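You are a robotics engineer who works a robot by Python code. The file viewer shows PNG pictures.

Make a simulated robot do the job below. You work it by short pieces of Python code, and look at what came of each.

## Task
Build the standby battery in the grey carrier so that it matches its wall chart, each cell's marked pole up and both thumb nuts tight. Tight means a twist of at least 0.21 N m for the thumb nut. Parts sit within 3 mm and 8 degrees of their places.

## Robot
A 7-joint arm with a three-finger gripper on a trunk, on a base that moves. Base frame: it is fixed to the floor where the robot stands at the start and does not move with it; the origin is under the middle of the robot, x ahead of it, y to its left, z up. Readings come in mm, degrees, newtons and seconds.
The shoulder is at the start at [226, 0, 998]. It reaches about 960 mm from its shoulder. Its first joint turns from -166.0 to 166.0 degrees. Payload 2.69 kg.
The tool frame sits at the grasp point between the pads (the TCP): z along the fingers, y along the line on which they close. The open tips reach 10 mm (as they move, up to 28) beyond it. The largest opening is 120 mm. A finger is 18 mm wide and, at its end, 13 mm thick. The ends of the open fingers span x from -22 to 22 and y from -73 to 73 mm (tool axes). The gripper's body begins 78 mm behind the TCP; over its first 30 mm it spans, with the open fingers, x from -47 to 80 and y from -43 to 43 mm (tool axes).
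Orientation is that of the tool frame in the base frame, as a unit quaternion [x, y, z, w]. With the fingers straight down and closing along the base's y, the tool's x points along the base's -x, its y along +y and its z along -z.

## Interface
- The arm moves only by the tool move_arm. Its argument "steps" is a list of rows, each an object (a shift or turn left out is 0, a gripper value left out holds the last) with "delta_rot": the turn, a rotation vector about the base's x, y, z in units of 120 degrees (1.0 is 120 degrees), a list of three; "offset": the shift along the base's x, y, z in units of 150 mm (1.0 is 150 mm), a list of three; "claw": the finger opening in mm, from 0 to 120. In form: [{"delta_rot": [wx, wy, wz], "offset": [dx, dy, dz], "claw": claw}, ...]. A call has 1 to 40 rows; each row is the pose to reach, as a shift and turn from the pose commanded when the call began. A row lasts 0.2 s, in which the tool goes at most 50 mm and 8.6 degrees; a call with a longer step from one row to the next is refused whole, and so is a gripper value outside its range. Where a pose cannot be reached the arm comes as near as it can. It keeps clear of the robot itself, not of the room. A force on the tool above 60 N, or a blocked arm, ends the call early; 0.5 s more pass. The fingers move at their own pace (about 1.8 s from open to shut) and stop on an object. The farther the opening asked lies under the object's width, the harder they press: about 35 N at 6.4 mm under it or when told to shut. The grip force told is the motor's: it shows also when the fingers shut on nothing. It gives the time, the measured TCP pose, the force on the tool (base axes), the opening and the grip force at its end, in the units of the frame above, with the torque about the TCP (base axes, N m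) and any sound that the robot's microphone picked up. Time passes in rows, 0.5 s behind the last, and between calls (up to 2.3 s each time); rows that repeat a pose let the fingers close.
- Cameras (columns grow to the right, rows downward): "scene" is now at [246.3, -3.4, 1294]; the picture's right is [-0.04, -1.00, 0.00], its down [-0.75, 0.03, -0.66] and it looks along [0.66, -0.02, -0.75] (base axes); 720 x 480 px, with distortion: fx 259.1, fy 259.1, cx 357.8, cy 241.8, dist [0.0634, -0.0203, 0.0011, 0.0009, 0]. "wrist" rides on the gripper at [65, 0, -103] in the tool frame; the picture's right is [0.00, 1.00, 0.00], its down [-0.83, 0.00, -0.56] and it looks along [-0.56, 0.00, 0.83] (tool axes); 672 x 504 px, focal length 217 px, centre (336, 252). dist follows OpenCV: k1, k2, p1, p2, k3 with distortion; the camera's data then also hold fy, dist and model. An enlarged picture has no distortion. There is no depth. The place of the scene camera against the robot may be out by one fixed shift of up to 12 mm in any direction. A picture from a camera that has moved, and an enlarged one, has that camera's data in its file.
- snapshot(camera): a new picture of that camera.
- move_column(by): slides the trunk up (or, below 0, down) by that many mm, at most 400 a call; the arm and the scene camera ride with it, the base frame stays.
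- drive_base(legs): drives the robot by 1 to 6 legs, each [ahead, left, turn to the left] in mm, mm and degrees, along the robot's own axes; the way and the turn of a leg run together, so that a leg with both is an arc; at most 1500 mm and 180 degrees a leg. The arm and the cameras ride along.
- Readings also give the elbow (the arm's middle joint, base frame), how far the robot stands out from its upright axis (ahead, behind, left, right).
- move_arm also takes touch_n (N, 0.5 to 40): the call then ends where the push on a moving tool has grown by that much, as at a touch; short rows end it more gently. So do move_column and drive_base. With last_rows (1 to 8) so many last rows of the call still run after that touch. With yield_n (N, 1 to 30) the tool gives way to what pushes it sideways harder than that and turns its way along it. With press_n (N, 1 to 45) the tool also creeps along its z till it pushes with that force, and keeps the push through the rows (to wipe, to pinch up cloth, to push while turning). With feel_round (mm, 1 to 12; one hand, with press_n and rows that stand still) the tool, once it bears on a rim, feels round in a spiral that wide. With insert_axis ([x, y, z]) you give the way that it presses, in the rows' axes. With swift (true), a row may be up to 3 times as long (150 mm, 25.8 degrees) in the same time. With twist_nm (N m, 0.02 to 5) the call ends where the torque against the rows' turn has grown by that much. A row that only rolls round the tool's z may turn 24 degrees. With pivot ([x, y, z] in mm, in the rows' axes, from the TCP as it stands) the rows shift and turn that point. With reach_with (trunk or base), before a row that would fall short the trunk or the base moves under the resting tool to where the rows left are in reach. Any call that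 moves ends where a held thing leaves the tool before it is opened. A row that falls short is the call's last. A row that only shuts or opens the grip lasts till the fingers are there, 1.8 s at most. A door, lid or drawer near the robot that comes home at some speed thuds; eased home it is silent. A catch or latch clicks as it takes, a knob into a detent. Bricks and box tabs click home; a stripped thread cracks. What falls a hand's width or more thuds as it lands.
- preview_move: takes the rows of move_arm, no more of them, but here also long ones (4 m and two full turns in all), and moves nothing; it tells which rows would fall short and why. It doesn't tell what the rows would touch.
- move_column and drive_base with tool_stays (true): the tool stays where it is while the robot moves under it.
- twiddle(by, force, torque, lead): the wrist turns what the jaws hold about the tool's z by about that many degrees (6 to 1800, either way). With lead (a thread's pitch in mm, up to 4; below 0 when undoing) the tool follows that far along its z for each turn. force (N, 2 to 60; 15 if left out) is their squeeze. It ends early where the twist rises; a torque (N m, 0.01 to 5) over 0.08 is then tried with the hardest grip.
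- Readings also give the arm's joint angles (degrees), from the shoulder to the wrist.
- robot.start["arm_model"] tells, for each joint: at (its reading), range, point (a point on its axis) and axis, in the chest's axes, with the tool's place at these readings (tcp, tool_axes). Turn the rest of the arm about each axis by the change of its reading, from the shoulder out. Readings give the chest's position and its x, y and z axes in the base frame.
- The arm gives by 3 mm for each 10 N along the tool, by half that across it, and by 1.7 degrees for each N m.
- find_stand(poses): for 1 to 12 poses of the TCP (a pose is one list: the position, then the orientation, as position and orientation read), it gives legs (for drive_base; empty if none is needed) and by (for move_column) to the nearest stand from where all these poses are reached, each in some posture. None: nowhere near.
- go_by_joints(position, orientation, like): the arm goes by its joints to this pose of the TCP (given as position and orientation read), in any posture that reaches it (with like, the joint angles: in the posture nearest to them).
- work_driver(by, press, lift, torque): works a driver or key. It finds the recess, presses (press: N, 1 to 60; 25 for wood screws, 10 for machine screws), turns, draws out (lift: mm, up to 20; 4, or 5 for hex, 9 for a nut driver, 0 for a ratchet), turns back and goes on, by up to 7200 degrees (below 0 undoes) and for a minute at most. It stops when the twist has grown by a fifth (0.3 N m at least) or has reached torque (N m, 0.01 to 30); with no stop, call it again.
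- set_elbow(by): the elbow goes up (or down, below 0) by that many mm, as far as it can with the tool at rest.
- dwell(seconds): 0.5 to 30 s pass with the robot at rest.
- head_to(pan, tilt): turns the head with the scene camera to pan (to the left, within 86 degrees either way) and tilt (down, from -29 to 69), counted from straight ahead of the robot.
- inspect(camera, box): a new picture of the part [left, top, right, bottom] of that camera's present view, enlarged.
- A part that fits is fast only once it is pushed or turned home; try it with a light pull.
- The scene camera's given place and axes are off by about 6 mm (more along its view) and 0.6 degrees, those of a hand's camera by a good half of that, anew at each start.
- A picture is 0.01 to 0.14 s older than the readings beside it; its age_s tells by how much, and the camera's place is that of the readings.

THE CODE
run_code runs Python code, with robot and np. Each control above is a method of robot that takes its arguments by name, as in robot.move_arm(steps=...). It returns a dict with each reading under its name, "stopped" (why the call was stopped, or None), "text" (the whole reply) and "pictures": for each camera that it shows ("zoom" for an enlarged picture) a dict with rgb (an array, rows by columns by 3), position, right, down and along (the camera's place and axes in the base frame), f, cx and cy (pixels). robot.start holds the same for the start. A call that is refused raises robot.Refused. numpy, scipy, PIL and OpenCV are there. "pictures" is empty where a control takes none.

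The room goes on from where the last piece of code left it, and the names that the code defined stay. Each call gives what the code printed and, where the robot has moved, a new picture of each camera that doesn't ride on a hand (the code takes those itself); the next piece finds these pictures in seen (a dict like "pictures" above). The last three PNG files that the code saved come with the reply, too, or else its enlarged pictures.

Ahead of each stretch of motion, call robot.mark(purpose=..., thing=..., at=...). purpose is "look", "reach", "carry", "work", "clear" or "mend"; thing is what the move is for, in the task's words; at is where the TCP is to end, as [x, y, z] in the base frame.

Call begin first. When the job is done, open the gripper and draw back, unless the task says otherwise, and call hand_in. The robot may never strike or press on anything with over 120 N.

Request:
begin()

```text
The code runs in /workdir/runs/start0.
time: 0.0
position: [351.1, -241.6, 1073.2]
orientation: [0.0, 1.0, 0.0, 0.0]
force: [0.1, 0.0, -0.8]
ft_torque: [-0.02, 0.0, 0.04]
finger_gap: 119.9
grasp_force: 0.0
joint angles: [-8.0, 112.0, 45.4, 121.7, 44.9, 110.9, 48.4]
elbow: [552.0, 18.0, 1154.9]
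trunk travel left (down, up): [-575.0, 38.0]
robot x, y, heading: [-0.8, -2.4, -0.1]
stands out: [629.0, 306.0, 306.0, 323.0]
chest position: [126.1, 0.6, 998.4]
chest axes: [[1.0, 0.0, 0.0], [0.0, 1.0, 0.0], [0.0, 0.0, 1.0]]
head pan, tilt: [-2.1, 48.4]
at 0 s; pictures: scene
```

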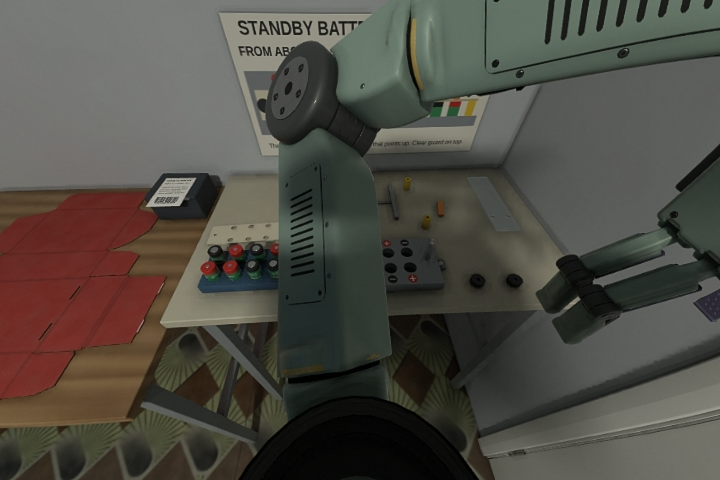

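```python
import numpy as np, cv2, json
from PIL import Image
s=robot.start
print(s.keys())
for k,v in s.items():
    if k!='pictures': print(k,v)
for k,p in s['pictures'].items():
    print(k,{a:b for a,b in p.items() if a!='rgb'})
w=robot.snapshot(camera='wrist')
print(w['text'])
p=w['pictures']['wrist']
print({a:b for a,b in p.items() if a!='rgb'})
Image.fromarray(p['rgb']).save('w0.png')
z=robot.inspect(camera='scene',box=[370,160,550,300])
Image.fromarray(z['pictures']['zoom']['rgb']).save('z0.png')
print({a:b for a,b in z['pictures']['zoom'].items() if a!='rgb'}, z['pictures']['zoom']['rgb'].shape)
z=robot.inspect(camera='scene',box=[180,200,320,310])
Image.fromarray(z['pictures']['zoom']['rgb']).save('z1.png')
```

```text
dict_keys(['stopped', 'text', 'time', 'position', 'orientation', 'force', 'ft_torque', 'finger_gap', 'grasp_force', 'joint angles', 'elbow', 'trunk travel left (down, up)', 'robot x, y, heading', 'stands out', 'chest position', 'chest axes', 'head pan, tilt', 'pictures', 'arm_model'])
stopped None
text time: 0.0
position: [351.1, -241.6, 1073.2]
orientation: [0.0, 1.0, 0.0, 0.0]
force: [0.1, 0.0, -0.8]
ft_torque: [-0.02, 0.0, 0.04]
finger_gap: 119.9
grasp_force: 0.0
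joint angles: [-8.0, 112.0, 45.4, 121.7, 44.9, 110.9, 48.4]
elbow: [552.0, 18.0, 1154.9]
trunk travel left (down, up): [-575.0, 38.0]
robot x, y, heading: [-0.8, -2.4, -0.1]
stands out: [629.0, 306.0, 306.0, 323.0]
chest position: [126.1, 0.6, 998.4]
chest axes: [[1.0, 0.0, 0.0], [0.0, 1.0, 0.0], [0.0, 0.0, 1.0]]
head pan, tilt: [-2.1, 48.4]
time 0.0
position [351.1, -241.6, 1073.2]
orientation [0.0, 1.0, 0.0, 0.0]
force [0.1, 0.0, -0.8]
ft_torque [-0.02, 0.0, 0.04]
finger_gap 119.9
grasp_force 0.0
joint angles [-8.0, 112.0, 45.4, 121.7, 44.9, 110.9, 48.4]
elbow [552.0, 18.0, 1154.9]
trunk travel left (down, up) [-575.0, 38.0]
robot x, y, heading [-0.8, -2.4, -0.1]
stands out [629.0, 306.0, 306.0, 323.0]
chest position [126.1, 0.6, 998.4]
chest axes [[1.0, 0.0, 0.0], [0.0, 1.0, 0.0], [0.0, 0.0, 1.0]]
head pan, tilt [-2.1, 48.4]
arm_model {'at': [-7.96, 112.02, 45.37, 121.74, 44.92, 110.87, 48.38], 'range': [[-164.0, 164.0], [-66.0, 124.0], [-147.0, 147.0], [2.0, 147.0], [-164.0, 164.0], [-115.0, 115.0], [-172.0, 172.0]], 'point': [[100.0, 0.0, 100.0], [100.0, 0.0, 0.0], [199.2, 13.9, 40.5], [424.8, 20.1, 157.9], [377.8, -70.2, 222.4], [225.8, -241.1, 309.7], [225.8, -241.1, 239.7]], 'axis': [[0.0, 0.0, -1.0], [0.1385, -0.9904, 0.0], [0.9181, 0.1284, 0.3749], [0.3615, -0.6588, -0.6598], [-0.621, -0.698, 0.3567], [0.7471, -0.6647, 0.0], [-0.0003, -0.0003, -1.0]], 'slides': [False, False, False, False, False, False, False], 'tcp': [225.7, -241.2, 74.3], 'tool_axes': [[-1.0, 0.0008, 0.0003], [0.0008, 1.0, -0.0003], [-0.0003, -0.0003, -1.0]]}
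scene {'position': array([ 246.3,   -3.4, 1294. ]), 'right': array([-0.0369, -0.9993,  0.    ]), 'down': array([-0.7469,  0.0276, -0.6643]), 'along': array([ 0.6639, -0.0245, -0.7475]), 'f': 259.1, 'cx': 357.8, 'cy': 241.8, 'fy': 259.1, 'dist': array([ 0.0634, -0.0203,  0.0011,  0.0009,  0.    ]), 'model': 'radial', 'age_s': 0.035}
wrist {'position': array([ 287.1, -242.1, 1174.2]), 'right': array([-3.5e-03,  1.0e+00, -7.0e-04]), 'down': array([0.832 , 0.0033, 0.5548]), 'along': array([ 0.5548,  0.0014, -0.832 ]), 'f': 217.2, 'cx': 336.0, 'cy': 252.0, 'age_s': 0.042}
taken
{'position': array([ 287.1, -242.1, 1174.2]), 'right': array([-3.5e-03,  1.0e+00, -7.0e-04]), 'down': array([0.832 , 0.0033, 0.5548]), 'along': array([ 0.5548,  0.0014, -0.832 ]), 'f': 217.2, 'cx': 336.0, 'cy': 252.0, 'age_s': 0.042}
{'position': array([ 246.3,   -3.4, 1294. ]), 'right': array([-0.0369, -0.9993,  0.    ]), 'down': array([-0.7469,  0.0276, -0.6643]), 'along': array([ 0.6639, -0.0245, -0.7475]), 'f': 896.4, 'cx': 16.0, 'cy': 281.4, 'age_s': 0.035} (482, 720, 3)
at 0 s; pictures: w0.png, z0.png, z1.png
```

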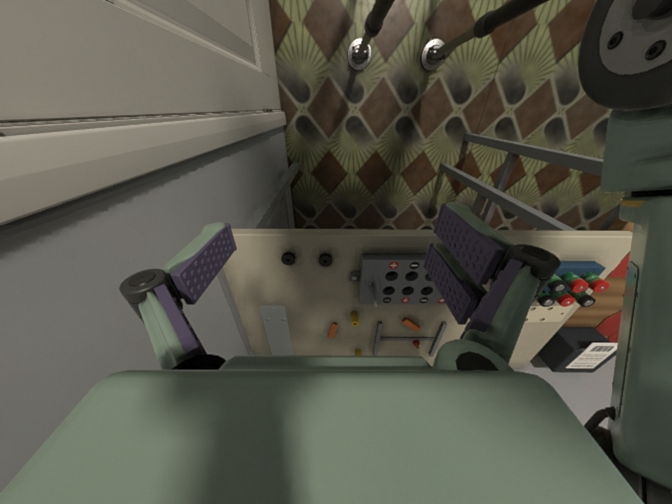

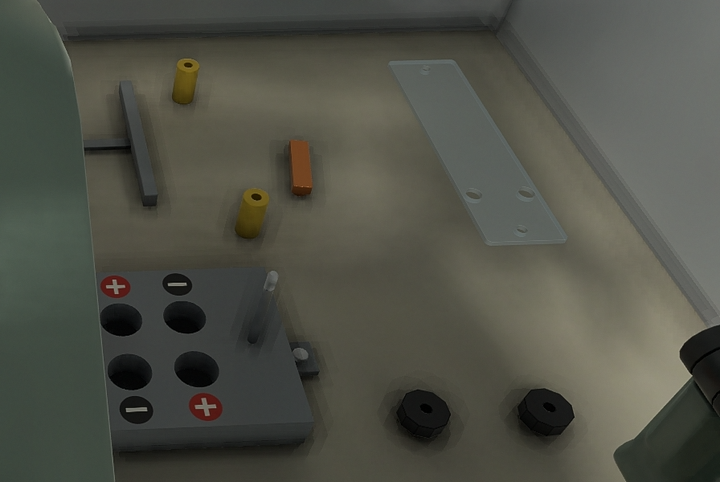

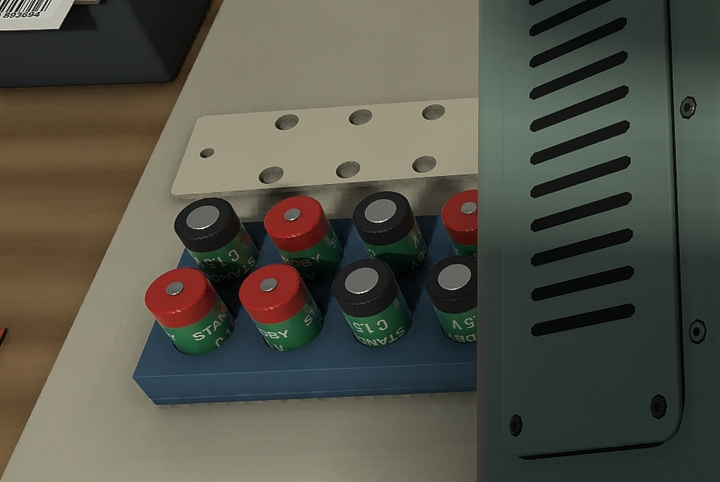

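```python
def zoom(cam,box,name):
    z=robot.inspect(camera=cam,box=box)['pictures']['zoom']
    Image.fromarray(z['rgb']).save(name)
    return z
P0s=robot.start['pictures']['scene']; P0w=w['pictures']['wrist']
za=zoom('wrist',[250,235,470,375],'a.png')
zb=zoom('scene',[210,0,500,165],'b.png')
zc=zoom('wrist',[510,235,650,340],'c.png')
```

```text
at 0 s; pictures: a.png, b.png, c.png
```

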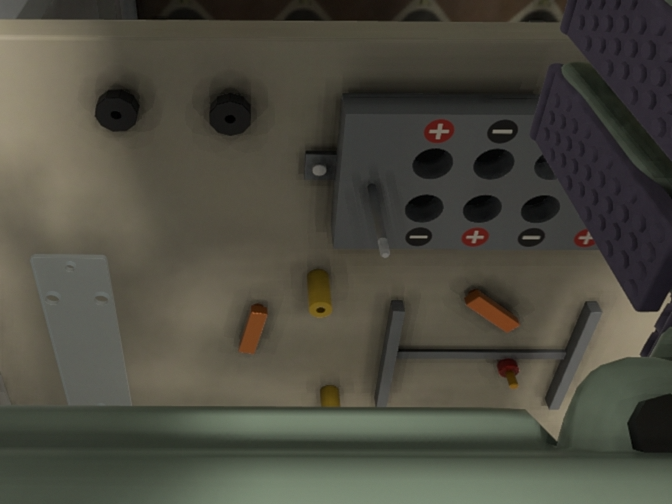

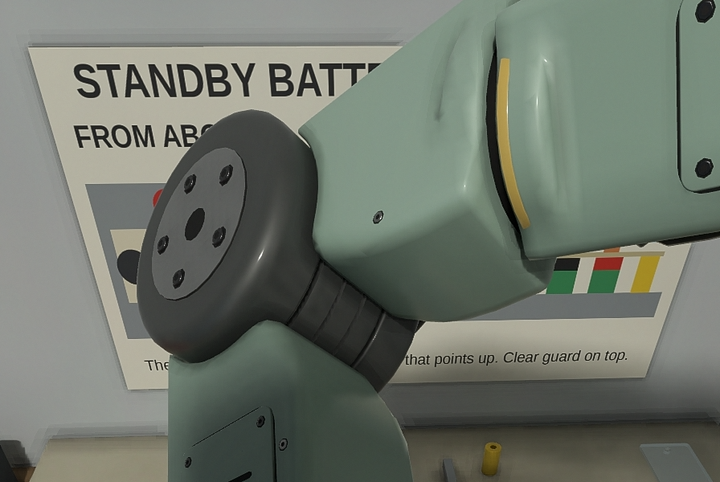

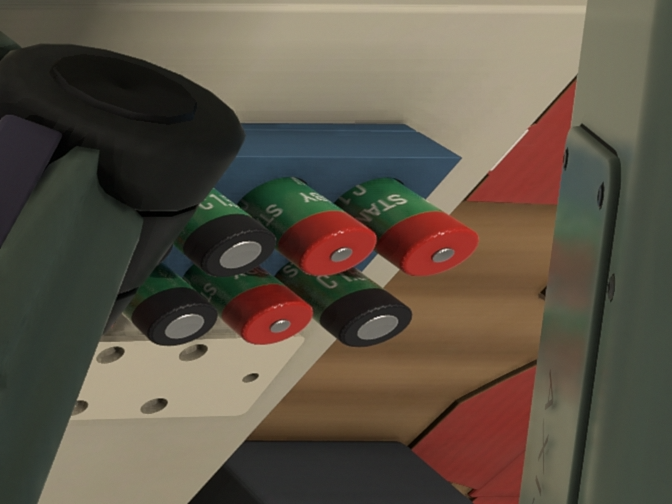

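```python
from scipy.spatial.transform import Rotation as Rot
def ray(p,u,v):
    fy=p.get('fy',p['f'])
    if 'dist' in p and p['dist'] is not None:
        K=np.array([[p['f'],0,p['cx']],[0,fy,p['cy']],[0,0,1]])
        x,y=cv2.undistortPoints(np.array([[[u,v]]],float),K,np.array(p['dist'],float))[0,0]
    else:
        x=(u-p['cx'])/p['f']; y=(v-p['cy'])/fy
    d=np.array(p['along'])+x*np.array(p['right'])+y*np.array(p['down'])
    return np.array(p['position'],float),d/np.linalg.norm(d)
def onz(p,u,v,z):
    o,d=ray(p,u,v); return o+d*(z-o[2])/d[2]
def tri(*obs):
    A=np.zeros((3,3));b=np.zeros(3);R=[]
    for p,u,v in obs:
        o,d=ray(p,u,v);M=np.eye(3)-np.outer(d,d);A+=M;b+=M@o;R.append((M,o))
    X=np.linalg.solve(A,b)
    return X.round(1),[round(float(np.linalg.norm(M@(X-o))),1) for M,o in R]
def proj(p,X):
    d=np.array(X,float)-p['position']
    c=np.array([d@p['right'],d@p['down'],d@p['along']])
    if 'dist' in p:
        K=np.array([[p['f'],0,p['cx']],[0,p.get('fy',p['f']),p['cy']],[0,0,1]])
        return cv2.projectPoints(c[None],np.zeros(3),np.zeros(3),K,np.array(p['dist'],float))[0][0,0]
    return np.array([p['cx']+p['f']*c[0]/c[2],p['cy']+p['f']*c[1]/c[2]])
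z0=zoom('scene',[370,160,550,300],'z0.png')
for n,a,b in [('nutR',(549,407),(116,115)),('nutL',(426,408),(229,118)),('plus',(205,406),(439,131)),('minus',(177,284),(418,237)),('rodtop',(272,274),(385,253)),('rodbase',(253,341),(372,186)),('yel',(256,197),(320,310)),('guardhole',(522,231),(70,267)),('screw',(300,354),(319,170))]:
    print(n,tri((z0,*a),(za,*b)))
print(robot.preview_move(steps=[{'offset':[1,0,-0.5]}])['text'])
```

```text
nutR (array([ 532.7, -333.5,  840.1]), [3.2, 3.2])
nutL (array([ 539.1, -263.3,  833.7]), [2.9, 2.9])
plus (array([ 545.2, -128.9,  836.6]), [1.6, 1.6])
minus (array([ 646.8, -128.1,  832. ]), [2.6, 2.6])
rodtop (array([ 594.9, -167.7,  896.5]), [3.6, 3.6])
rodbase (array([ 591.6, -167.7,  838.1]), [2.3, 2.3])
yel (array([ 721.6, -196.8,  839.6]), [3.7, 3.7])
guardhole (array([ 699.5, -395. ,  817.6]), [4.8, 4.8])
screw (array([ 592.5, -202.3,  821. ]), [2.5, 2.5])
every row is in reach
at 0 s; pictures: scene, z0.png
```

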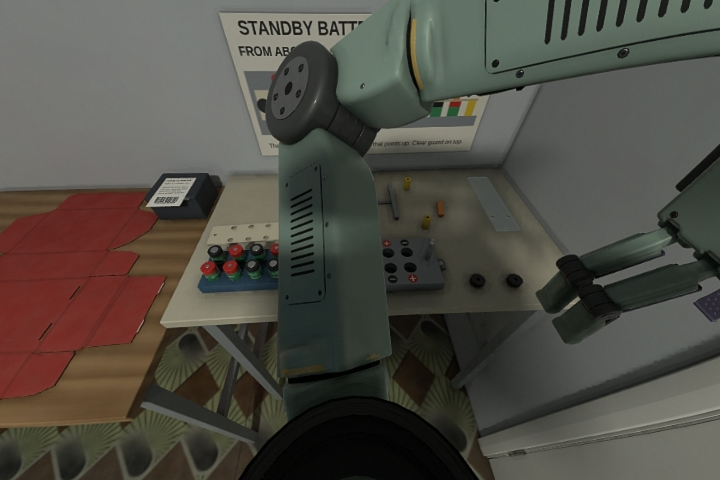

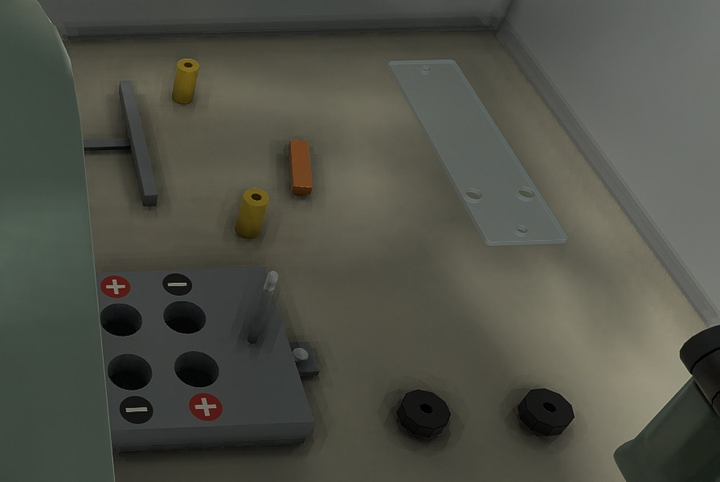

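```python
z1=zoom('scene',[180,200,320,310],'z1.png')
for n,a,b in [('f1',(175,288),(441,255)),('f2',(272,285),(340,254)),('f3',(363,279),(240,254)),('b1',(203,216),(376,327)),('b2',(292,215),(280,326)),('b3',(380,210),(183,326)),('platehole',(207,153),(250,378)),('rackcorner',(133,377),(461,157))]:
    print(n,tri((z1,*a),(zc,*b)))
for n,uv in [('FL',(162,322)),('BL',(229,176)),('BR',(503,168)),('FR',(540,305)),('wallR',(565,250))]:
    print(n,onz(P0s,*uv,810).round())
print(robot.preview_move(steps=[{'offset':[(540-351)/150,(200+241.6)/150,(1000-1073)/150]}]))
```

```text
f1 (array([590.8, 301.2, 845.2]), [1.7, 1.7])
f2 (array([587.2, 252. , 849.3]), [1.3, 1.3])
f3 (array([586.6, 207.7, 851.4]), [0.4, 0.4])
b1 (array([635.5, 302.1, 845.4]), [0.8, 0.8])
b2 (array([632.6, 255.3, 847.6]), [0.9, 0.9])
b3 (array([631.8, 210.1, 849.4]), [0.2, 0.2])
platehole (array([737.9, 356.3, 786.3]), [1.2, 1.2])
rackcorner (array([563.8, 326.8, 810.8]), [2.6, 2.6])
FL [485. 363. 810.]
BL [970. 378. 810.]
BR [ 980. -503.  810.]
FR [ 494. -378.  810.]
wallR [ 633. -506.  810.]
{'stopped': None, 'text': 'every row is in reach', 'every row is in reach': '', 'pictures': {}}
at 0 s; pictures: scene, z1.png
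```

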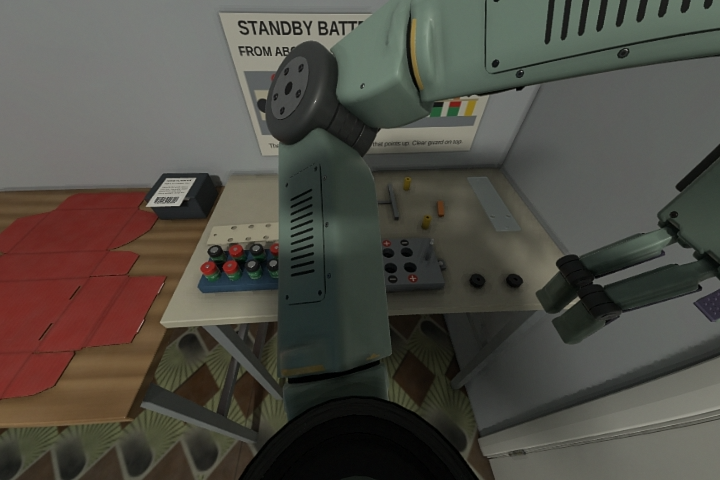

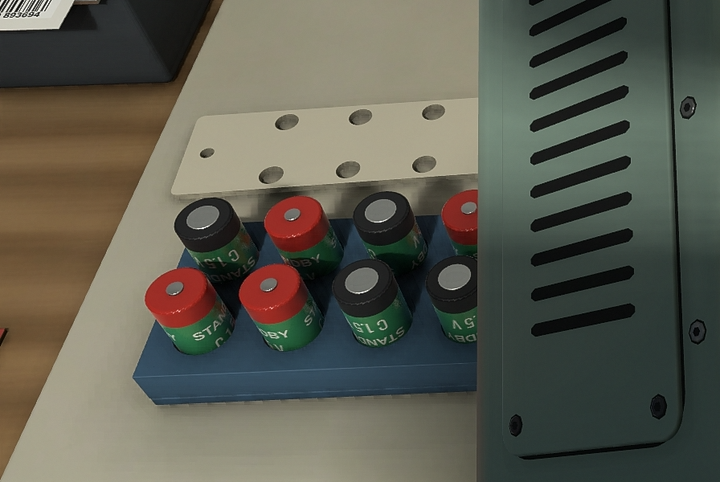

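```python
import time
CMD={'p':np.array(robot.start['position'],float),'R':Rot.from_quat(robot.start['orientation']),'g':120.0}
LAST={'r':robot.start}
def show(r):
    print('t',r['time'],'stop',r['stopped'],'pos',r['position'],'q',r['orientation'],'F',r['force'],'T',r['ft_torque'],'gap',r['finger_gap'],'gf',r['grasp_force'])
    print('  joints',r['joint angles'],'elbow',r['elbow'],'chest',r['chest position'])
    std={'time','position','orientation','force','ft_torque','finger_gap','grasp_force','joint angles','elbow','trunk travel left (down, up)','robot x, y, heading','stands out','chest position','chest axes','head pan, tilt'}
    for l in r['text'].split('\n'):
        if l.split(':')[0] not in std: print('  >>',l)
def row(p,R,g=None):
    d={'offset':[float(x) for x in (np.array(p,float)-CMD['p'])/150],'delta_rot':[float(x) for x in np.degrees((R*CMD['R'].inv()).as_rotvec())/120]}
    if g is not None: d['claw']=float(g)
    return d
def send(poses,quiet=False,**kw):
    rows=[row(*x) for x in poses]
    r=robot.move_arm(steps=rows,**kw)
    LAST['r']=r
    if r['stopped'] or any(k in kw for k in ('press_n','yield_n','feel_round')):
        CMD['p']=np.array(r['position'],float);CMD['R']=Rot.from_quat(r['orientation'])
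    else:
        CMD['p']=np.array(poses[-1][0],float);CMD['R']=poses[-1][1]
    for x in poses:
        if len(x)>2 and x[2] is not None: CMD['g']=x[2]
    if not quiet: show(r)
    return r
def path(way,v=40,w=7.5,blend=25,ease=True):
    # way: list of (p,R,g); smooth corner-blended path from the commanded pose
    P=[CMD['p']]+[np.array(x[0],float) for x in way]
    Rs=[CMD['R']];G=[CMD['g']]
    for x in way:
        Rs.append(x[1] if len(x)>1 and x[1] is not None else Rs[-1])
        G.append(x[2] if len(x)>2 and x[2] is not None else G[-1])
    L=[max(np.linalg.norm(P[i+1]-P[i])/v,np.degrees((Rs[i+1]*Rs[i].inv()).magnitude())/w,1e-6) for i in range(len(way))]
    S=np.r_[0,np.cumsum(L)]
    def lin(s):
        s=min(max(s,0),S[-1]);i=min(np.searchsorted(S,s,side='right')-1,len(L)-1);t=(s-S[i])/L[i]
        return P[i]+(P[i+1]-P[i])*t,Rot.from_rotvec((Rs[i+1]*Rs[i].inv()).as_rotvec()*t)*Rs[i],G[i]+(G[i+1]-G[i])*t
    def at(s):
        p,R,g=lin(s)
        for i in range(1,len(L)):
            b=min(blend/v,L[i-1]/2,L[i]/2)
            if abs(s-S[i])<b:
                t=(s-S[i]+b)/(2*b);a=lin(S[i]-b)[0];c=lin(S[i]+b)[0]
                p=(1-t)**2*a+2*t*(1-t)*P[i]+t*t*c
        return p,R,g
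    T=S[-1]
    if ease and T>1.2:
        n=int(np.ceil(T+1.0));wt=np.ones(n);wt[0]=0.55;wt[-1]=0.45
    else:
        n=max(1,int(np.ceil(T)));wt=np.ones(n)
    ss=np.cumsum(wt)/wt.sum()*T
    return [at(s) for s in ss]
def go(*way,v=40,w=7.5,blend=25,hold=0,**kw):
    ps=path(list(way),v,w,blend)
    gs=[x[2] for x in way if len(x)>2 and x[2] is not None]
    if not gs: ps=[(p,R,None) for p,R,g in ps]
    ps+= [ps[-1]]*hold
    assert len(ps)<=40,len(ps)
    return send(ps,**kw)
def snap(cam,name=None):
    p=robot.snapshot(camera=cam)['pictures'][cam]
    if name: Image.fromarray(p['rgb']).save(name)
    return p
RD=Rot.from_quat([0,1,0,0])
def yaw(a): return Rot.from_euler('z',a,degrees=True)*RD
robot.mark(purpose='reach',thing='cells in the rack',at=[560,200,990])
r=go(([560,200,990],RD))
P1w=snap('wrist','w1.png')
```

```text
t 3.4 stop None pos [560.3, 200.9, 989.5] q [0.001, 1.0, -0.001, -0.001] F [-0.1, -0.1, 0.6] T [-0.03, -0.01, 0.01] gap 119.9 gf 0.1
  joints [-91.8, 105.9, 64.1, 114.2, 63.9, 105.8, 150.4] elbow [247.8, 343.7, 1109.5] chest [126.1, 0.6, 998.8]
  >> joints allow a turn about the tool's z of: [20.0, -30.0]
at 3 s; pictures: scene, w1.png
```

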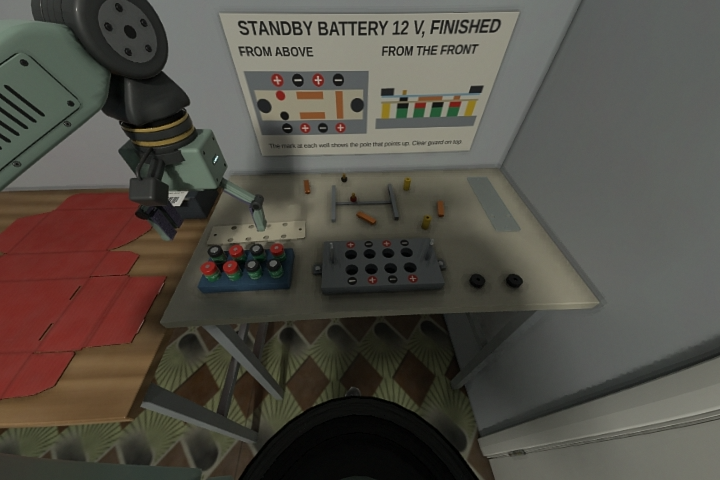

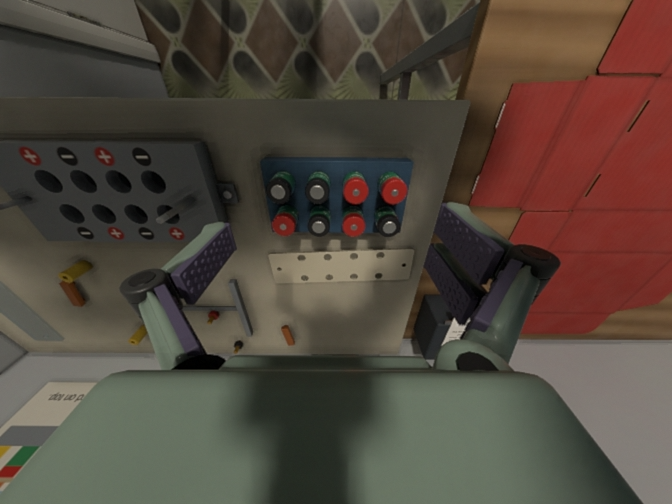

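```python
P1s=seen['scene']
c1=zoom('scene',[235,55,380,150],'a.png')
c2=zoom('scene',[370,68,490,148],'b.png')
c3=zoom('scene',[290,160,455,250],'c.png')
```

```text
at 3 s; pictures: a.png, b.png, c.png
```

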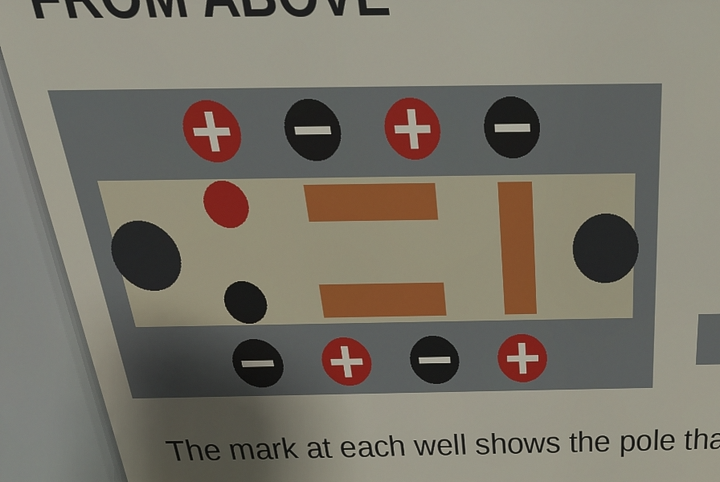

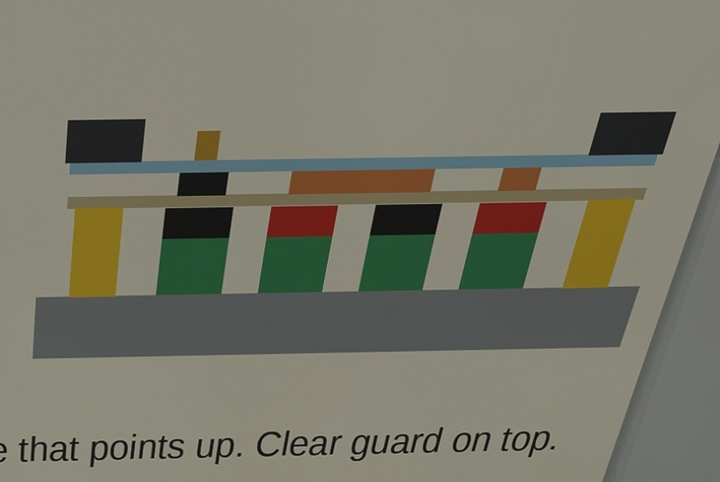

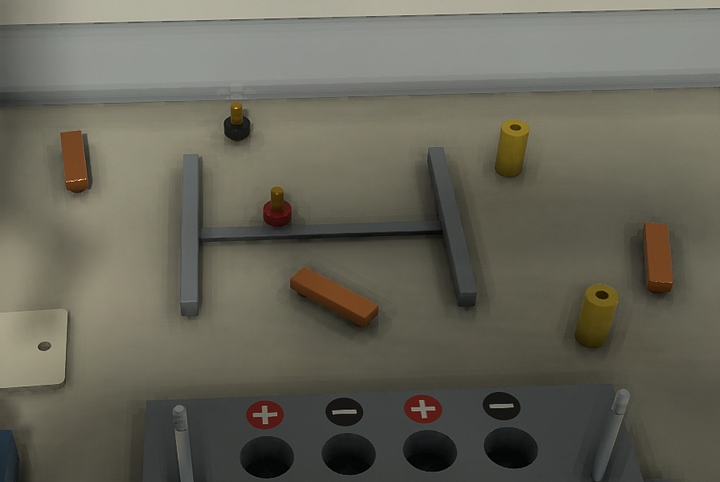

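```python
d1=zoom('scene',[190,205,315,300],'a.png')
d2=zoom('scene',[305,225,455,305],'b.png')
d3=zoom('scene',[445,168,545,245],'c.png')
```

```text
at 3 s; pictures: a.png, b.png, c.png
```

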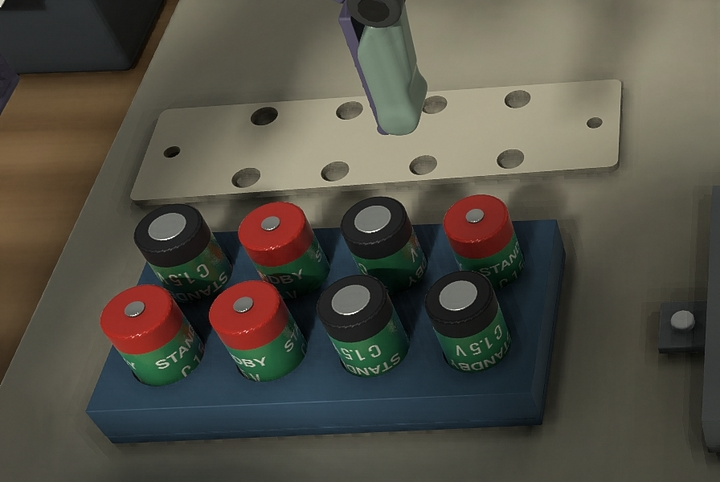

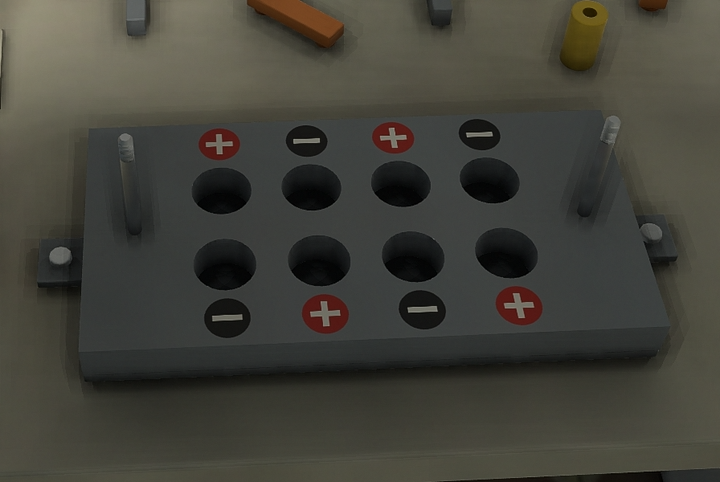

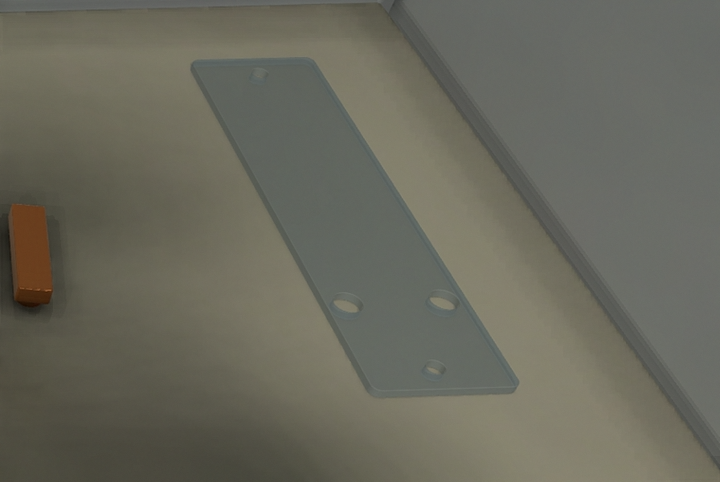

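```python
e1=zoom('wrist',[240,145,430,295],'a.png')
e2=zoom('wrist',[0,120,250,260],'b.png')
e3=zoom('wrist',[180,265,320,365],'c.png')
```

```text
at 3 s; pictures: a.png, b.png, c.png
```

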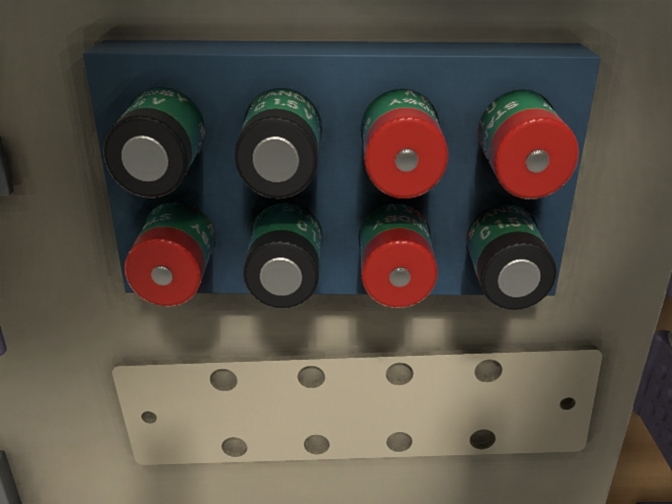

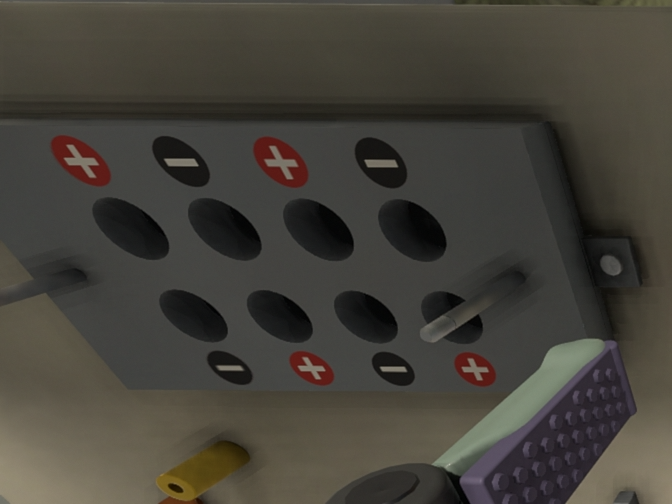

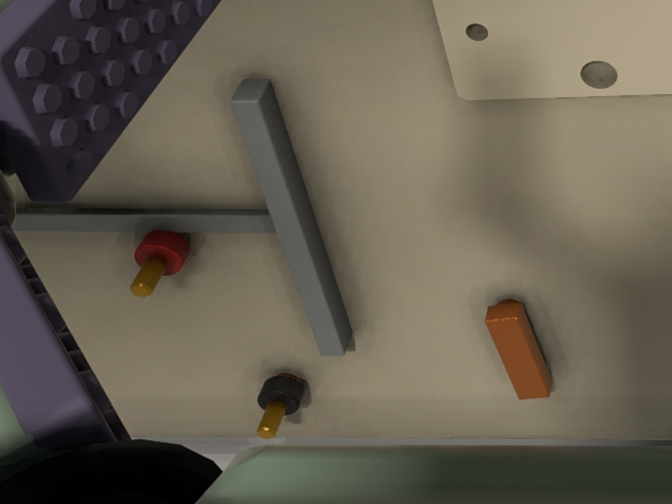

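```python
from scipy import ndimage as ndi
from scipy.optimize import least_squares
def blob(p,u,v,rad,kind='white',frac=0.5):
    im=p['rgb'].astype(float);H,W=im.shape[:2]
    x0,x1,y0,y1=max(0,int(u-rad)),min(W,int(u+rad+1)),max(0,int(v-rad)),min(H,int(v+rad+1))
    s=im[y0:y1,x0:x1]
    if kind=='white': f=s.min(2)
    elif kind=='dark': f=-s.mean(2)
    f=ndi.gaussian_filter(f,0.7)
    yy,xx=np.mgrid[y0:y1,x0:x1];rr=np.hypot(xx-u,yy-v)
    hi=np.percentile(f[rr<max(2.5,rad*0.3)],70);lo=np.percentile(f[rr<rad],20)
    m=(f>lo+(hi-lo)*frac)&(rr<rad)
    lab,n=ndi.label(m);
    k=np.bincount(lab[(rr<max(2.5,rad*0.3))&m]).argmax()
    m=ndi.binary_fill_holes(lab==k)
    return float(xx[m].mean()),float(yy[m].mean())
OBS=[]  # (view id, cam, picture, name, u, v)
def add(vid,cam,p,pts,rad=None,kind='white',frac=0.5):
    for n,(u,v) in pts.items():
        if rad: u,v=blob(p,u,v,rad,kind,frac)
        OBS.append((vid,cam,p,n,u,v))
def draw(p,name,scale=1):
    im=p['rgb'].copy()
    for vid,cam,q,n,u,v in OBS:
        if q is p:
            cv2.drawMarker(im,(int(round(u)),int(round(v))),(0,255,255),cv2.MARKER_CROSS,7,1)
    if name: Image.fromarray(im).save(name)
    return im
# marks: mB1..4 back row left to right, mF1..4 front row; cells cF1..4, cB1..4
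add('s1','scene',d2,{'mB1':(219,144),'mB2':(306,141),'mB3':(393,137),'mB4':(479,134),'mF1':(227,318),'mF2':(325,313),'mF3':(422,309),'mF4':(519,305)},17)
add('w1','wrist',e2,{'mF4':(81,161),'mF3':(181,162),'mF2':(281,162),'mF1':(381,163),'mB4':(229,368),'mB3':(311,368),'mB2':(393,369),'mB1':(475,369)},19)
add('w0','wrist',za,{'mF4':(439,131),'mF3':(502,131),'mB4':(418,237),'mB3':(475,237),'mB2':(531,238)},11)
add('s1','scene',d1,{'cF3':(351,299),'cF4':(458,295),'cB1':(167,225),'cB3':(372,219)},25)
add('s1','scene',d1,{'cF1':(134,308),'cF2':(244,304),'cB2':(270,223),'cB4':(475,215)},15,frac=0.3)
add('w1','wrist',e1,{'cF4':(145,158),'cF3':(275,159),'cB3':(280,276),'cB1':(519,278)},30)
add('w1','wrist',e1,{'cF2':(406,159),'cF1':(537,160),'cB4':(161,275),'cB2':(399,277)},17,frac=0.3)
add('w0','wrist',zc,{'cF3':(240,254),'cB1':(376,327),'cB3':(183,326)},27)
add('w0','wrist',zc,{'cF1':(441,255),'cF2':(340,254),'cB2':(280,326)},15,frac=0.3)
add('s1','scene',d1,{'pL':(172,152),'pR':(594,122)},14,'dark',0.4)
add('w1','wrist',e1,{'pL':(567,403),'pR':(149,417)},13,'dark',0.4)
add('w0','wrist',zc,{'pL':(250,378)},13,'dark',0.4)
add('s1','scene',d2,{'scrL':(60,256),'scrR':(651,232)})
add('w1','wrist',e2,{'scrL':(611,265)})
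add('w0','wrist',za,{'scrR':(319,170)})
Image.fromarray(np.vstack([draw(d2,None)[100:400],draw(d1,None)[100:400]])).save('a.png')
Image.fromarray(np.vstack([draw(e2,None)[100:400],draw(e1,None)[130:470]])).save('b.png')
Image.fromarray(np.vstack([draw(za,None)[100:300],draw(zc,None)[200:430]])).save('c.png')
def corr(p,d):
    q=dict(p);M=np.array([p['right'],p['down'],p['along']],float).T
    U,_,Vt=np.linalg.svd(M);M=U@Vt
    q['position']=np.array(p['position'],float)+M@d[:3]
    M2=M@Rot.from_rotvec(np.radians(d[3:6])).as_matrix()
    q['right'],q['down'],q['along']=M2.T
    return q
CAL={'wrist':np.zeros(6),'scene':np.zeros(6)}
def BA(verbose=True,extra=None):
    names=sorted({o[3] for o in OBS if len({x[0] for x in OBS if x[3]==o[3]})>1})
    obs=[o for o in OBS if o[3] in names]
    vids=sorted({o[0] for o in obs if o[1]=='wrist'})
    X0=np.array([tri(*[(o[2],o[4],o[5]) for o in obs if o[3]==n])[0] for n in names])
    pics={}
    for o in obs: pics.setdefault(id(o[2]),[]).append(o)
    def unpack(x):
        return {'wrist':x[:6],'scene':x[6:12]},dict(zip(vids,x[12:12+6*len(vids)].reshape(-1,6))),dict(zip(names,x[12+6*len(vids):].reshape(-1,3)))
    def res(x,rep=False):
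        C,V,X=unpack(x);r=[];info=[]
        for l in pics.values():
            vid,cam,p=l[0][:3]
            q=corr(p,C[cam]+V.get(vid,0))
            base=217.2 if cam=='wrist' else 259.1
            sg=max(0.5,0.15*p['f']/base)
            for o in l:
                e=proj(q,X[o[3]])-np.array(o[4:6]);r+=list(e/sg);info.append((vid,o[3],e.round(1)))
        if rep: return info
        r+=list(C['wrist']/np.array([3,3,4,.35,.35,.35]))+list(C['scene']/np.array([9,9,12,.6,.6,.6]))
        for v in V.values(): r+=list(v/np.array([.3,.3,.3,.08,.08,.08]))
        if extra: r+=list(extra(C,X))
        return np.array(r)
    x0=np.r_[CAL['wrist'],CAL['scene'],np.zeros(6*len(vids)),X0.ravel()]
    s=least_squares(res,x0,loss='soft_l1',f_scale=2.0)
    C,V,X=unpack(s.x);CAL.update(C)
    sd=np.sqrt(np.diag(np.linalg.inv(s.jac.T@s.jac)))
    if verbose:
        print('cost',round(s.cost,1),'n',len(obs));print('wrist',C['wrist'].round(2),sd[:6].round(2));print('scene',C['scene'].round(2),sd[6:12].round(2))
        for k,v in V.items(): print(k,v.round(2))
        for n in names: print(n,X[n].round(1))
        print([i for i in res(s.x,True) if np.abs(i[2]).max()>1.5])
    return X,V
def flat(C,X):
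    r=[]
    for grp in (['mB1','mB2','mB3','mB4','mF1','mF2','mF3','mF4'],['cF3','cF4','cB1','cB3'],['cF1','cF2','cB2','cB4'],['pL','pR']):
        z=np.array([X[n][2] for n in grp if n in X]);r+=list((z-z.mean())/0.15)
    return r
X,V=BA(extra=flat)
```

```text
cost 4.7 n 52
wrist [ 0.    0.41 -1.98 -0.02  0.09 -0.2 ] [2.85 2.88 4.08 0.13 0.09 0.11]
scene [-0.05  5.21 22.01  0.06  0.77  0.48] [3.04 3.12 4.1  0.16 0.14 0.1 ]
w0 [-0.    0.01 -0.02 -0.03  0.01  0.01]
w1 [ 0.   -0.01  0.01  0.03 -0.01 -0.02]
cB1 [606.6 261.5 873.2]
cB2 [606.8 221.4 873. ]
cB3 [606.7 181.4 873.2]
cB4 [606.9 141.3 873. ]
cF1 [566.7 261.5 873. ]
cF2 [566.7 221.4 873. ]
cF3 [566.6 181.3 873.2]
cF4 [566.7 141.3 873.2]
mB1 [634.1  -9.1 841.4]
mB2 [634.4 -49.3 841.4]
mB3 [634.1 -89.3 841.4]
mB4 [ 634.3 -129.5  841.3]
mF1 [540.   -9.1 841.4]
mF2 [540.  -49.3 841.4]
mF3 [540.2 -89.4 841.4]
mF4 [ 540.1 -129.4  841.4]
pL [698.5 307.8 821.2]
pR [708.4 111.6 821.2]
scrL [587.3  63.  823.7]
scrR [ 586.9 -201.3  824.9]
[]
at 3 s; pictures: a.png, b.png, c.png
```

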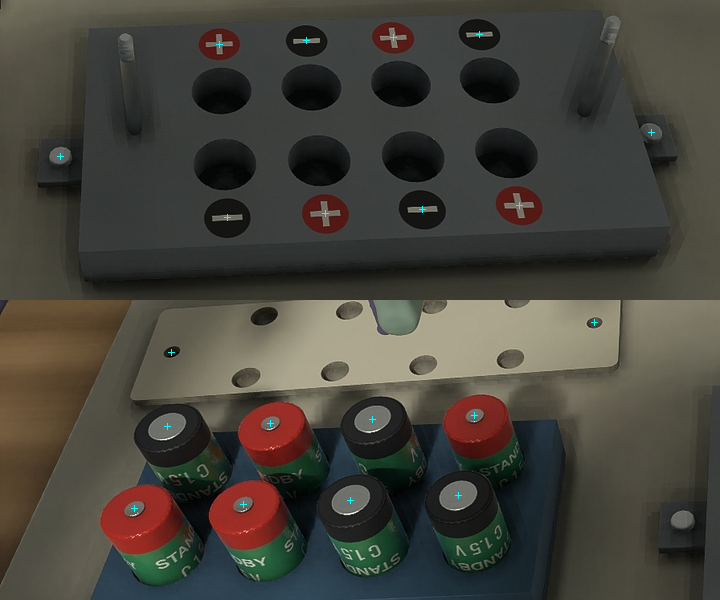

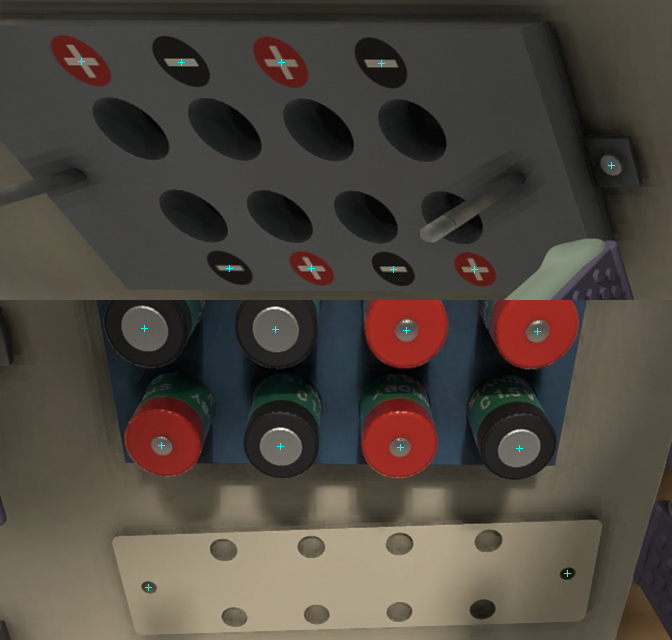

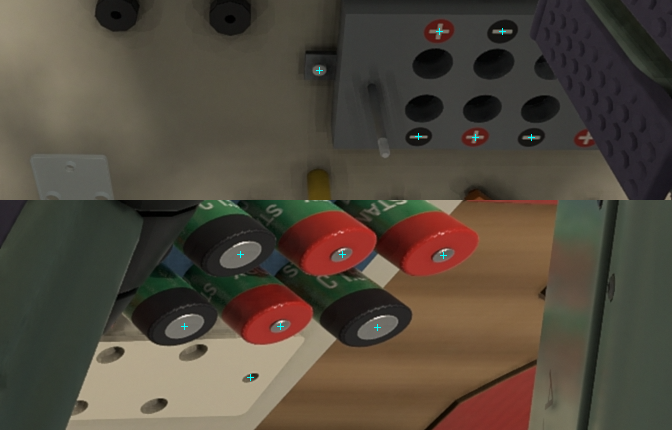

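```python
f1=zoom('scene',[110,120,280,250],'a.png')
f2=zoom('wrist',[110,205,260,380],'b.png')
f3=zoom('wrist',[410,190,570,380],'c.png')
```

```text
at 3 s; pictures: a.png, b.png, c.png
```

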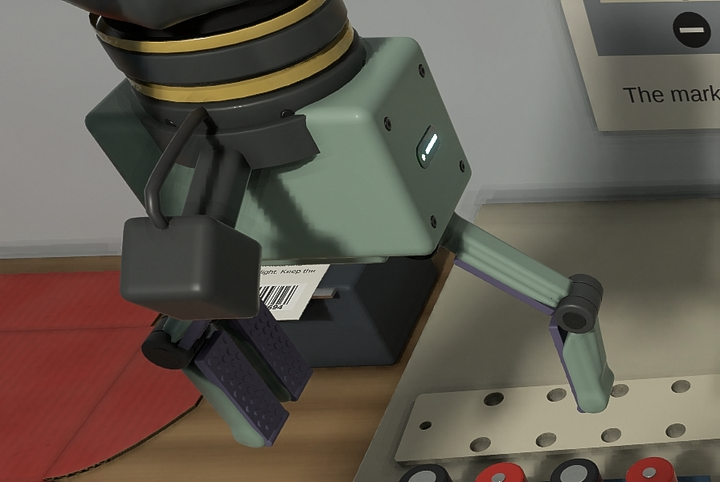

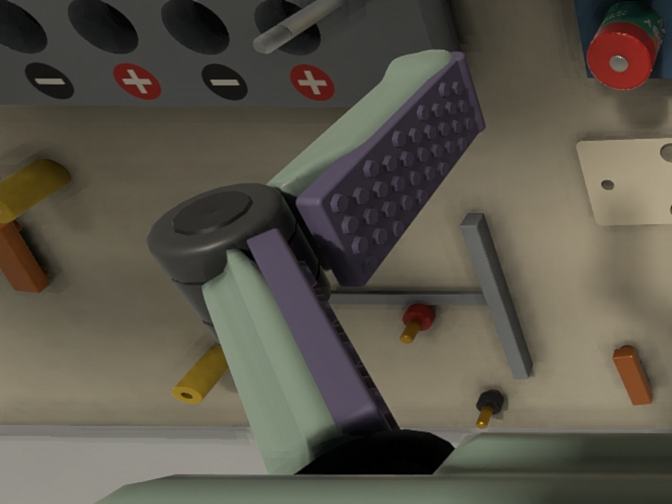

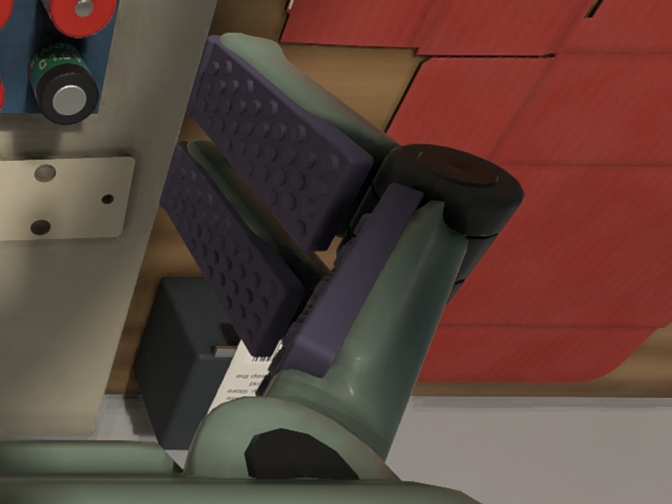

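```python
def crop(p,box,s):
    x0,y0,x1,y1=box
    return cv2.resize(p['rgb'][y0:y1,x0:x1],None,fx=s,fy=s,interpolation=cv2.INTER_CUBIC)
g1=zoom('wrist',[195,215,255,275],'a.png')
g2=zoom('wrist',[405,195,485,285],'b.png')
r=LAST['r'];Rt=Rot.from_quat(r['orientation']);pt=np.array(r['position'])
def T2B(v,r=None):
    r=r or LAST['r'];return np.array(r['position'])+Rot.from_quat(r['orientation']).apply(v)
for g,pts in ((g1,[(9,-60,10),(-9,-60,10)]),(g2,[(22,60,10),(4,60,10),(-4,60,10),(-22,60,10)])):
    q=corr(g,CAL['wrist'])
    print([proj(q,T2B(v)).round(1) for v in pts])
print(Rt.inv().apply(g1['position']-pt), Rt.inv().apply(g1['along']),Rt.inv().apply(g1['right']),g1['f'],g2['f'])
```

```text
[array([396.9,  86.8]), array([459. , 303.8])]
[array([337.1,  61. ]), array([288.1, 221.5]), array([268.7, 285.2]), array([229.4, 413.9])]
[  66.20233259   -0.3348698  -101.2674628 ] [-0.55755751  0.00337494  0.83018257] [ 5.39858380e-03  9.99992610e-01 -2.91194026e-04] 1824.8 1216.5
at 3 s; pictures: a.png, b.png
```

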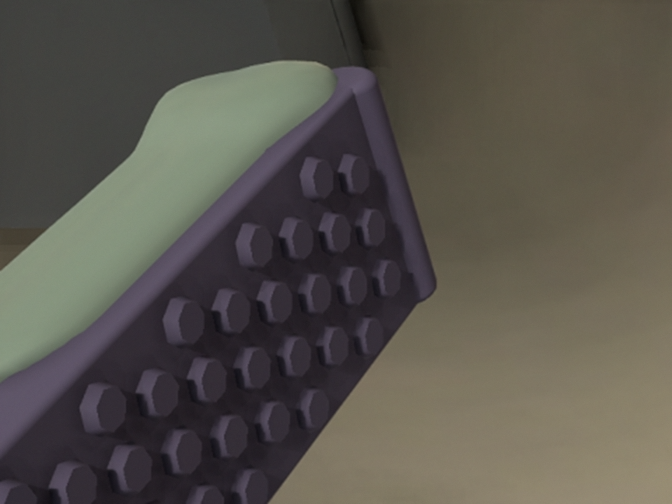

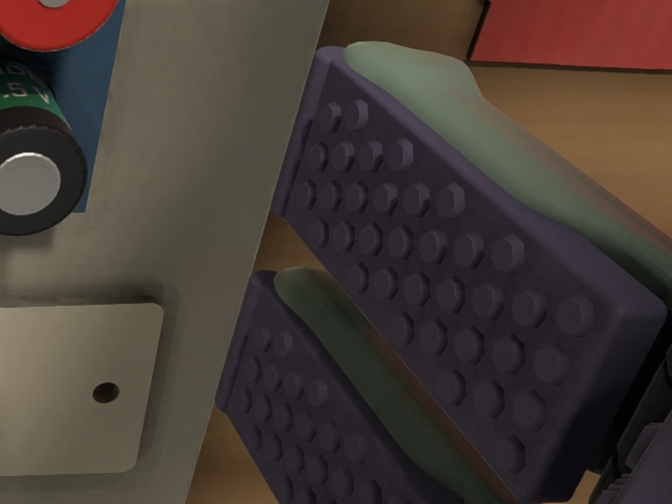

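```python
FT=[(g1,r,(9,-60,10),(373,72)),(g1,r,(-9,-60,10),(439,291)),(g2,r,(22,60,10),(316,49)),(g2,r,(4,60,10),(271,213)),(g2,r,(-4,60,10),(253,274)),(g2,r,(-22,60,10),(214,405))]
def extra(C,X):
    out=flat(C,X)
    for g,rr,v,uv in FT:
        e=proj(corr(g,C['wrist']),T2B(v,rr))-np.array(uv)
        out+=list(e/(g['f']/128)/0.7)
    return out
add('s1','scene',d2,{'rodL':(125,139),'rodR':(613,121)})
add('w1','wrist',e2,{'rodL':(427,335)})
add('w0','wrist',za,{'rodR':(385,253)})
X,V=BA(extra=extra)
def cw(p): return corr(p,CAL['wrist'])
def cs(p): return corr(p,CAL['scene'])
def ontoolx(p,u,v,x,r=None):
    r=r or LAST['r'];R=Rot.from_quat(r['orientation']);o,d=ray(cw(p),u,v)
    o=R.inv().apply(o-np.array(r['position']));d=R.inv().apply(d)
    return (o+d*(x-o[0])/d[0]).round(1)
print('knuckle',[ontoolx(f2,*uv,10) for uv in [(213,212),(149,240),(275,195),(215,185),(205,262)]])
print('finger back',[ontoolx(f2,*uv,7) for uv in [(392,63),(380,82),(272,181)]], 'pad top',ontoolx(f2,322,200,9))
zc_=X['mB1'][2]
for n,uv in {'wB1':(221,190),'wB4':(489,180),'wF1':(224,264),'wF4':(506,252),'l':(193,264),'r':(256,264)}.items(): print(n,onz(cs(d2),*uv,zc_).round(1))
for yw,p in [(45,[567,261,900]),(90,[607,261,900]),(90,[607,-129,900]),(45,[567,-129,900])]:
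    print(yw,p,robot.preview_move(steps=[row(p,yaw(yw))])['text'])
```

```text
cost 5.4 n 56
wrist [ 1.7   1.47 -2.29 -0.02  0.09 -0.19] [0.39 0.41 0.65 0.13 0.09 0.1 ]
scene [-1.66  4.24 21.87  0.06  0.75  0.49] [1.29 1.3  0.85 0.15 0.14 0.09]
w0 [-0.    0.01 -0.02 -0.03  0.01  0.01]
w1 [ 0.   -0.01  0.01  0.03 -0.   -0.02]
cB1 [607.3 263.2 874.1]
cB2 [607.5 223.2 873.9]
cB3 [607.4 183.1 874. ]
cB4 [607.6 143.  873.9]
cF1 [567.4 263.2 873.9]
cF2 [567.4 223.1 873.9]
cF3 [567.3 183.  874.1]
cF4 [567.4 143.  874. ]
mB1 [634.8  -7.4 842.2]
mB2 [635.1 -47.5 842.1]
mB3 [634.9 -87.6 842.2]
mB4 [ 635.  -127.7  842.1]
mF1 [540.7  -7.4 842.2]
mF2 [540.7 -47.5 842.2]
mF3 [540.9 -87.7 842.1]
mF4 [ 540.8 -127.6  842.1]
pL [699.2 309.6 822.1]
pR [709.1 113.3 822.1]
rodL [587.7  30.5 901.5]
rodR [ 587.6 -165.5  901.5]
scrL [588.   64.8 824.5]
scrR [ 587.6 -199.6  825.6]
[]
knuckle [array([ 10. , -73.3, -39.8]), array([ 10. , -77.4, -45.2]), array([ 10. , -67.4, -36.1]), array([ 10. , -77.3, -34. ]), array([ 10. , -67.5, -49. ])]
finger back [array([  7. , -74.9,   9.5]), array([  7. , -73.3,   1.6]), array([  7. , -73.7, -29.2])] pad top [  9.  -61.4 -35.9]
wB1 [607.7  -7.3 842.2]
wB4 [ 607.6 -127.3  842.2]
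wF1 [567.4  -7.2 842.2]
wF4 [ 567.8 -127.6  842.2]
l [568.1   5.9 842.2]
r [566.8 -20.7 842.2]
45 [567, 261, 900] every row is in reach
90 [607, 261, 900] every row is in reach
90 [607, -129, 900] every row is in reach
45 [567, -129, 900] every row is in reach
at 3 s; pictures: scene
```

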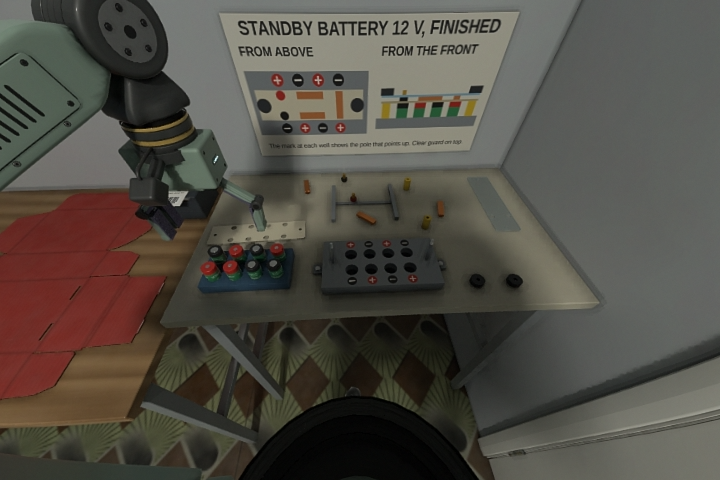

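```python
robot.mark(purpose='reach',thing='cell, plus pole up (rack front left)',at=[567.4,263.2,883])
r=go(([567.4,263.2,925],yaw(45),38),v=25,w=6,hold=1)
h1=snap('wrist','a.png')
h2=zoom('wrist',[186,100,486,325],'b.png')
for n in ['cF1','cF2','cB1','cB2','cF3','cB3','pL','pR']: print(n,proj(cw(h2),X[n]).round(1))
```

```text
t 5.7 stop None pos [569.6, 262.8, 924.6] q [-0.382, 0.924, -0.001, -0.001] F [0.2, -0.2, -0.1] T [0.02, 0.01, 0.02] gap 37.9 gf 0.0
  joints [-96.5, 106.0, 75.8, 111.8, 69.6, 96.8, 116.5] elbow [219.0, 346.9, 1107.1] chest [126.1, 0.6, 998.3]
  >> joints allow a turn about the tool's z of: [60.0, -40.0]
cF1 [330.6 240. ]
cF2 [236.4 150.3]
cB1 [253.2 312.9]
cB2 [160.5 239. ]
cF3 [119.5  38.6]
cB3 [ 47.7 148.9]
pL [224.3 415.3]
pR [-166.5  175.7]
at 6 s; pictures: scene, a.png, b.png
```

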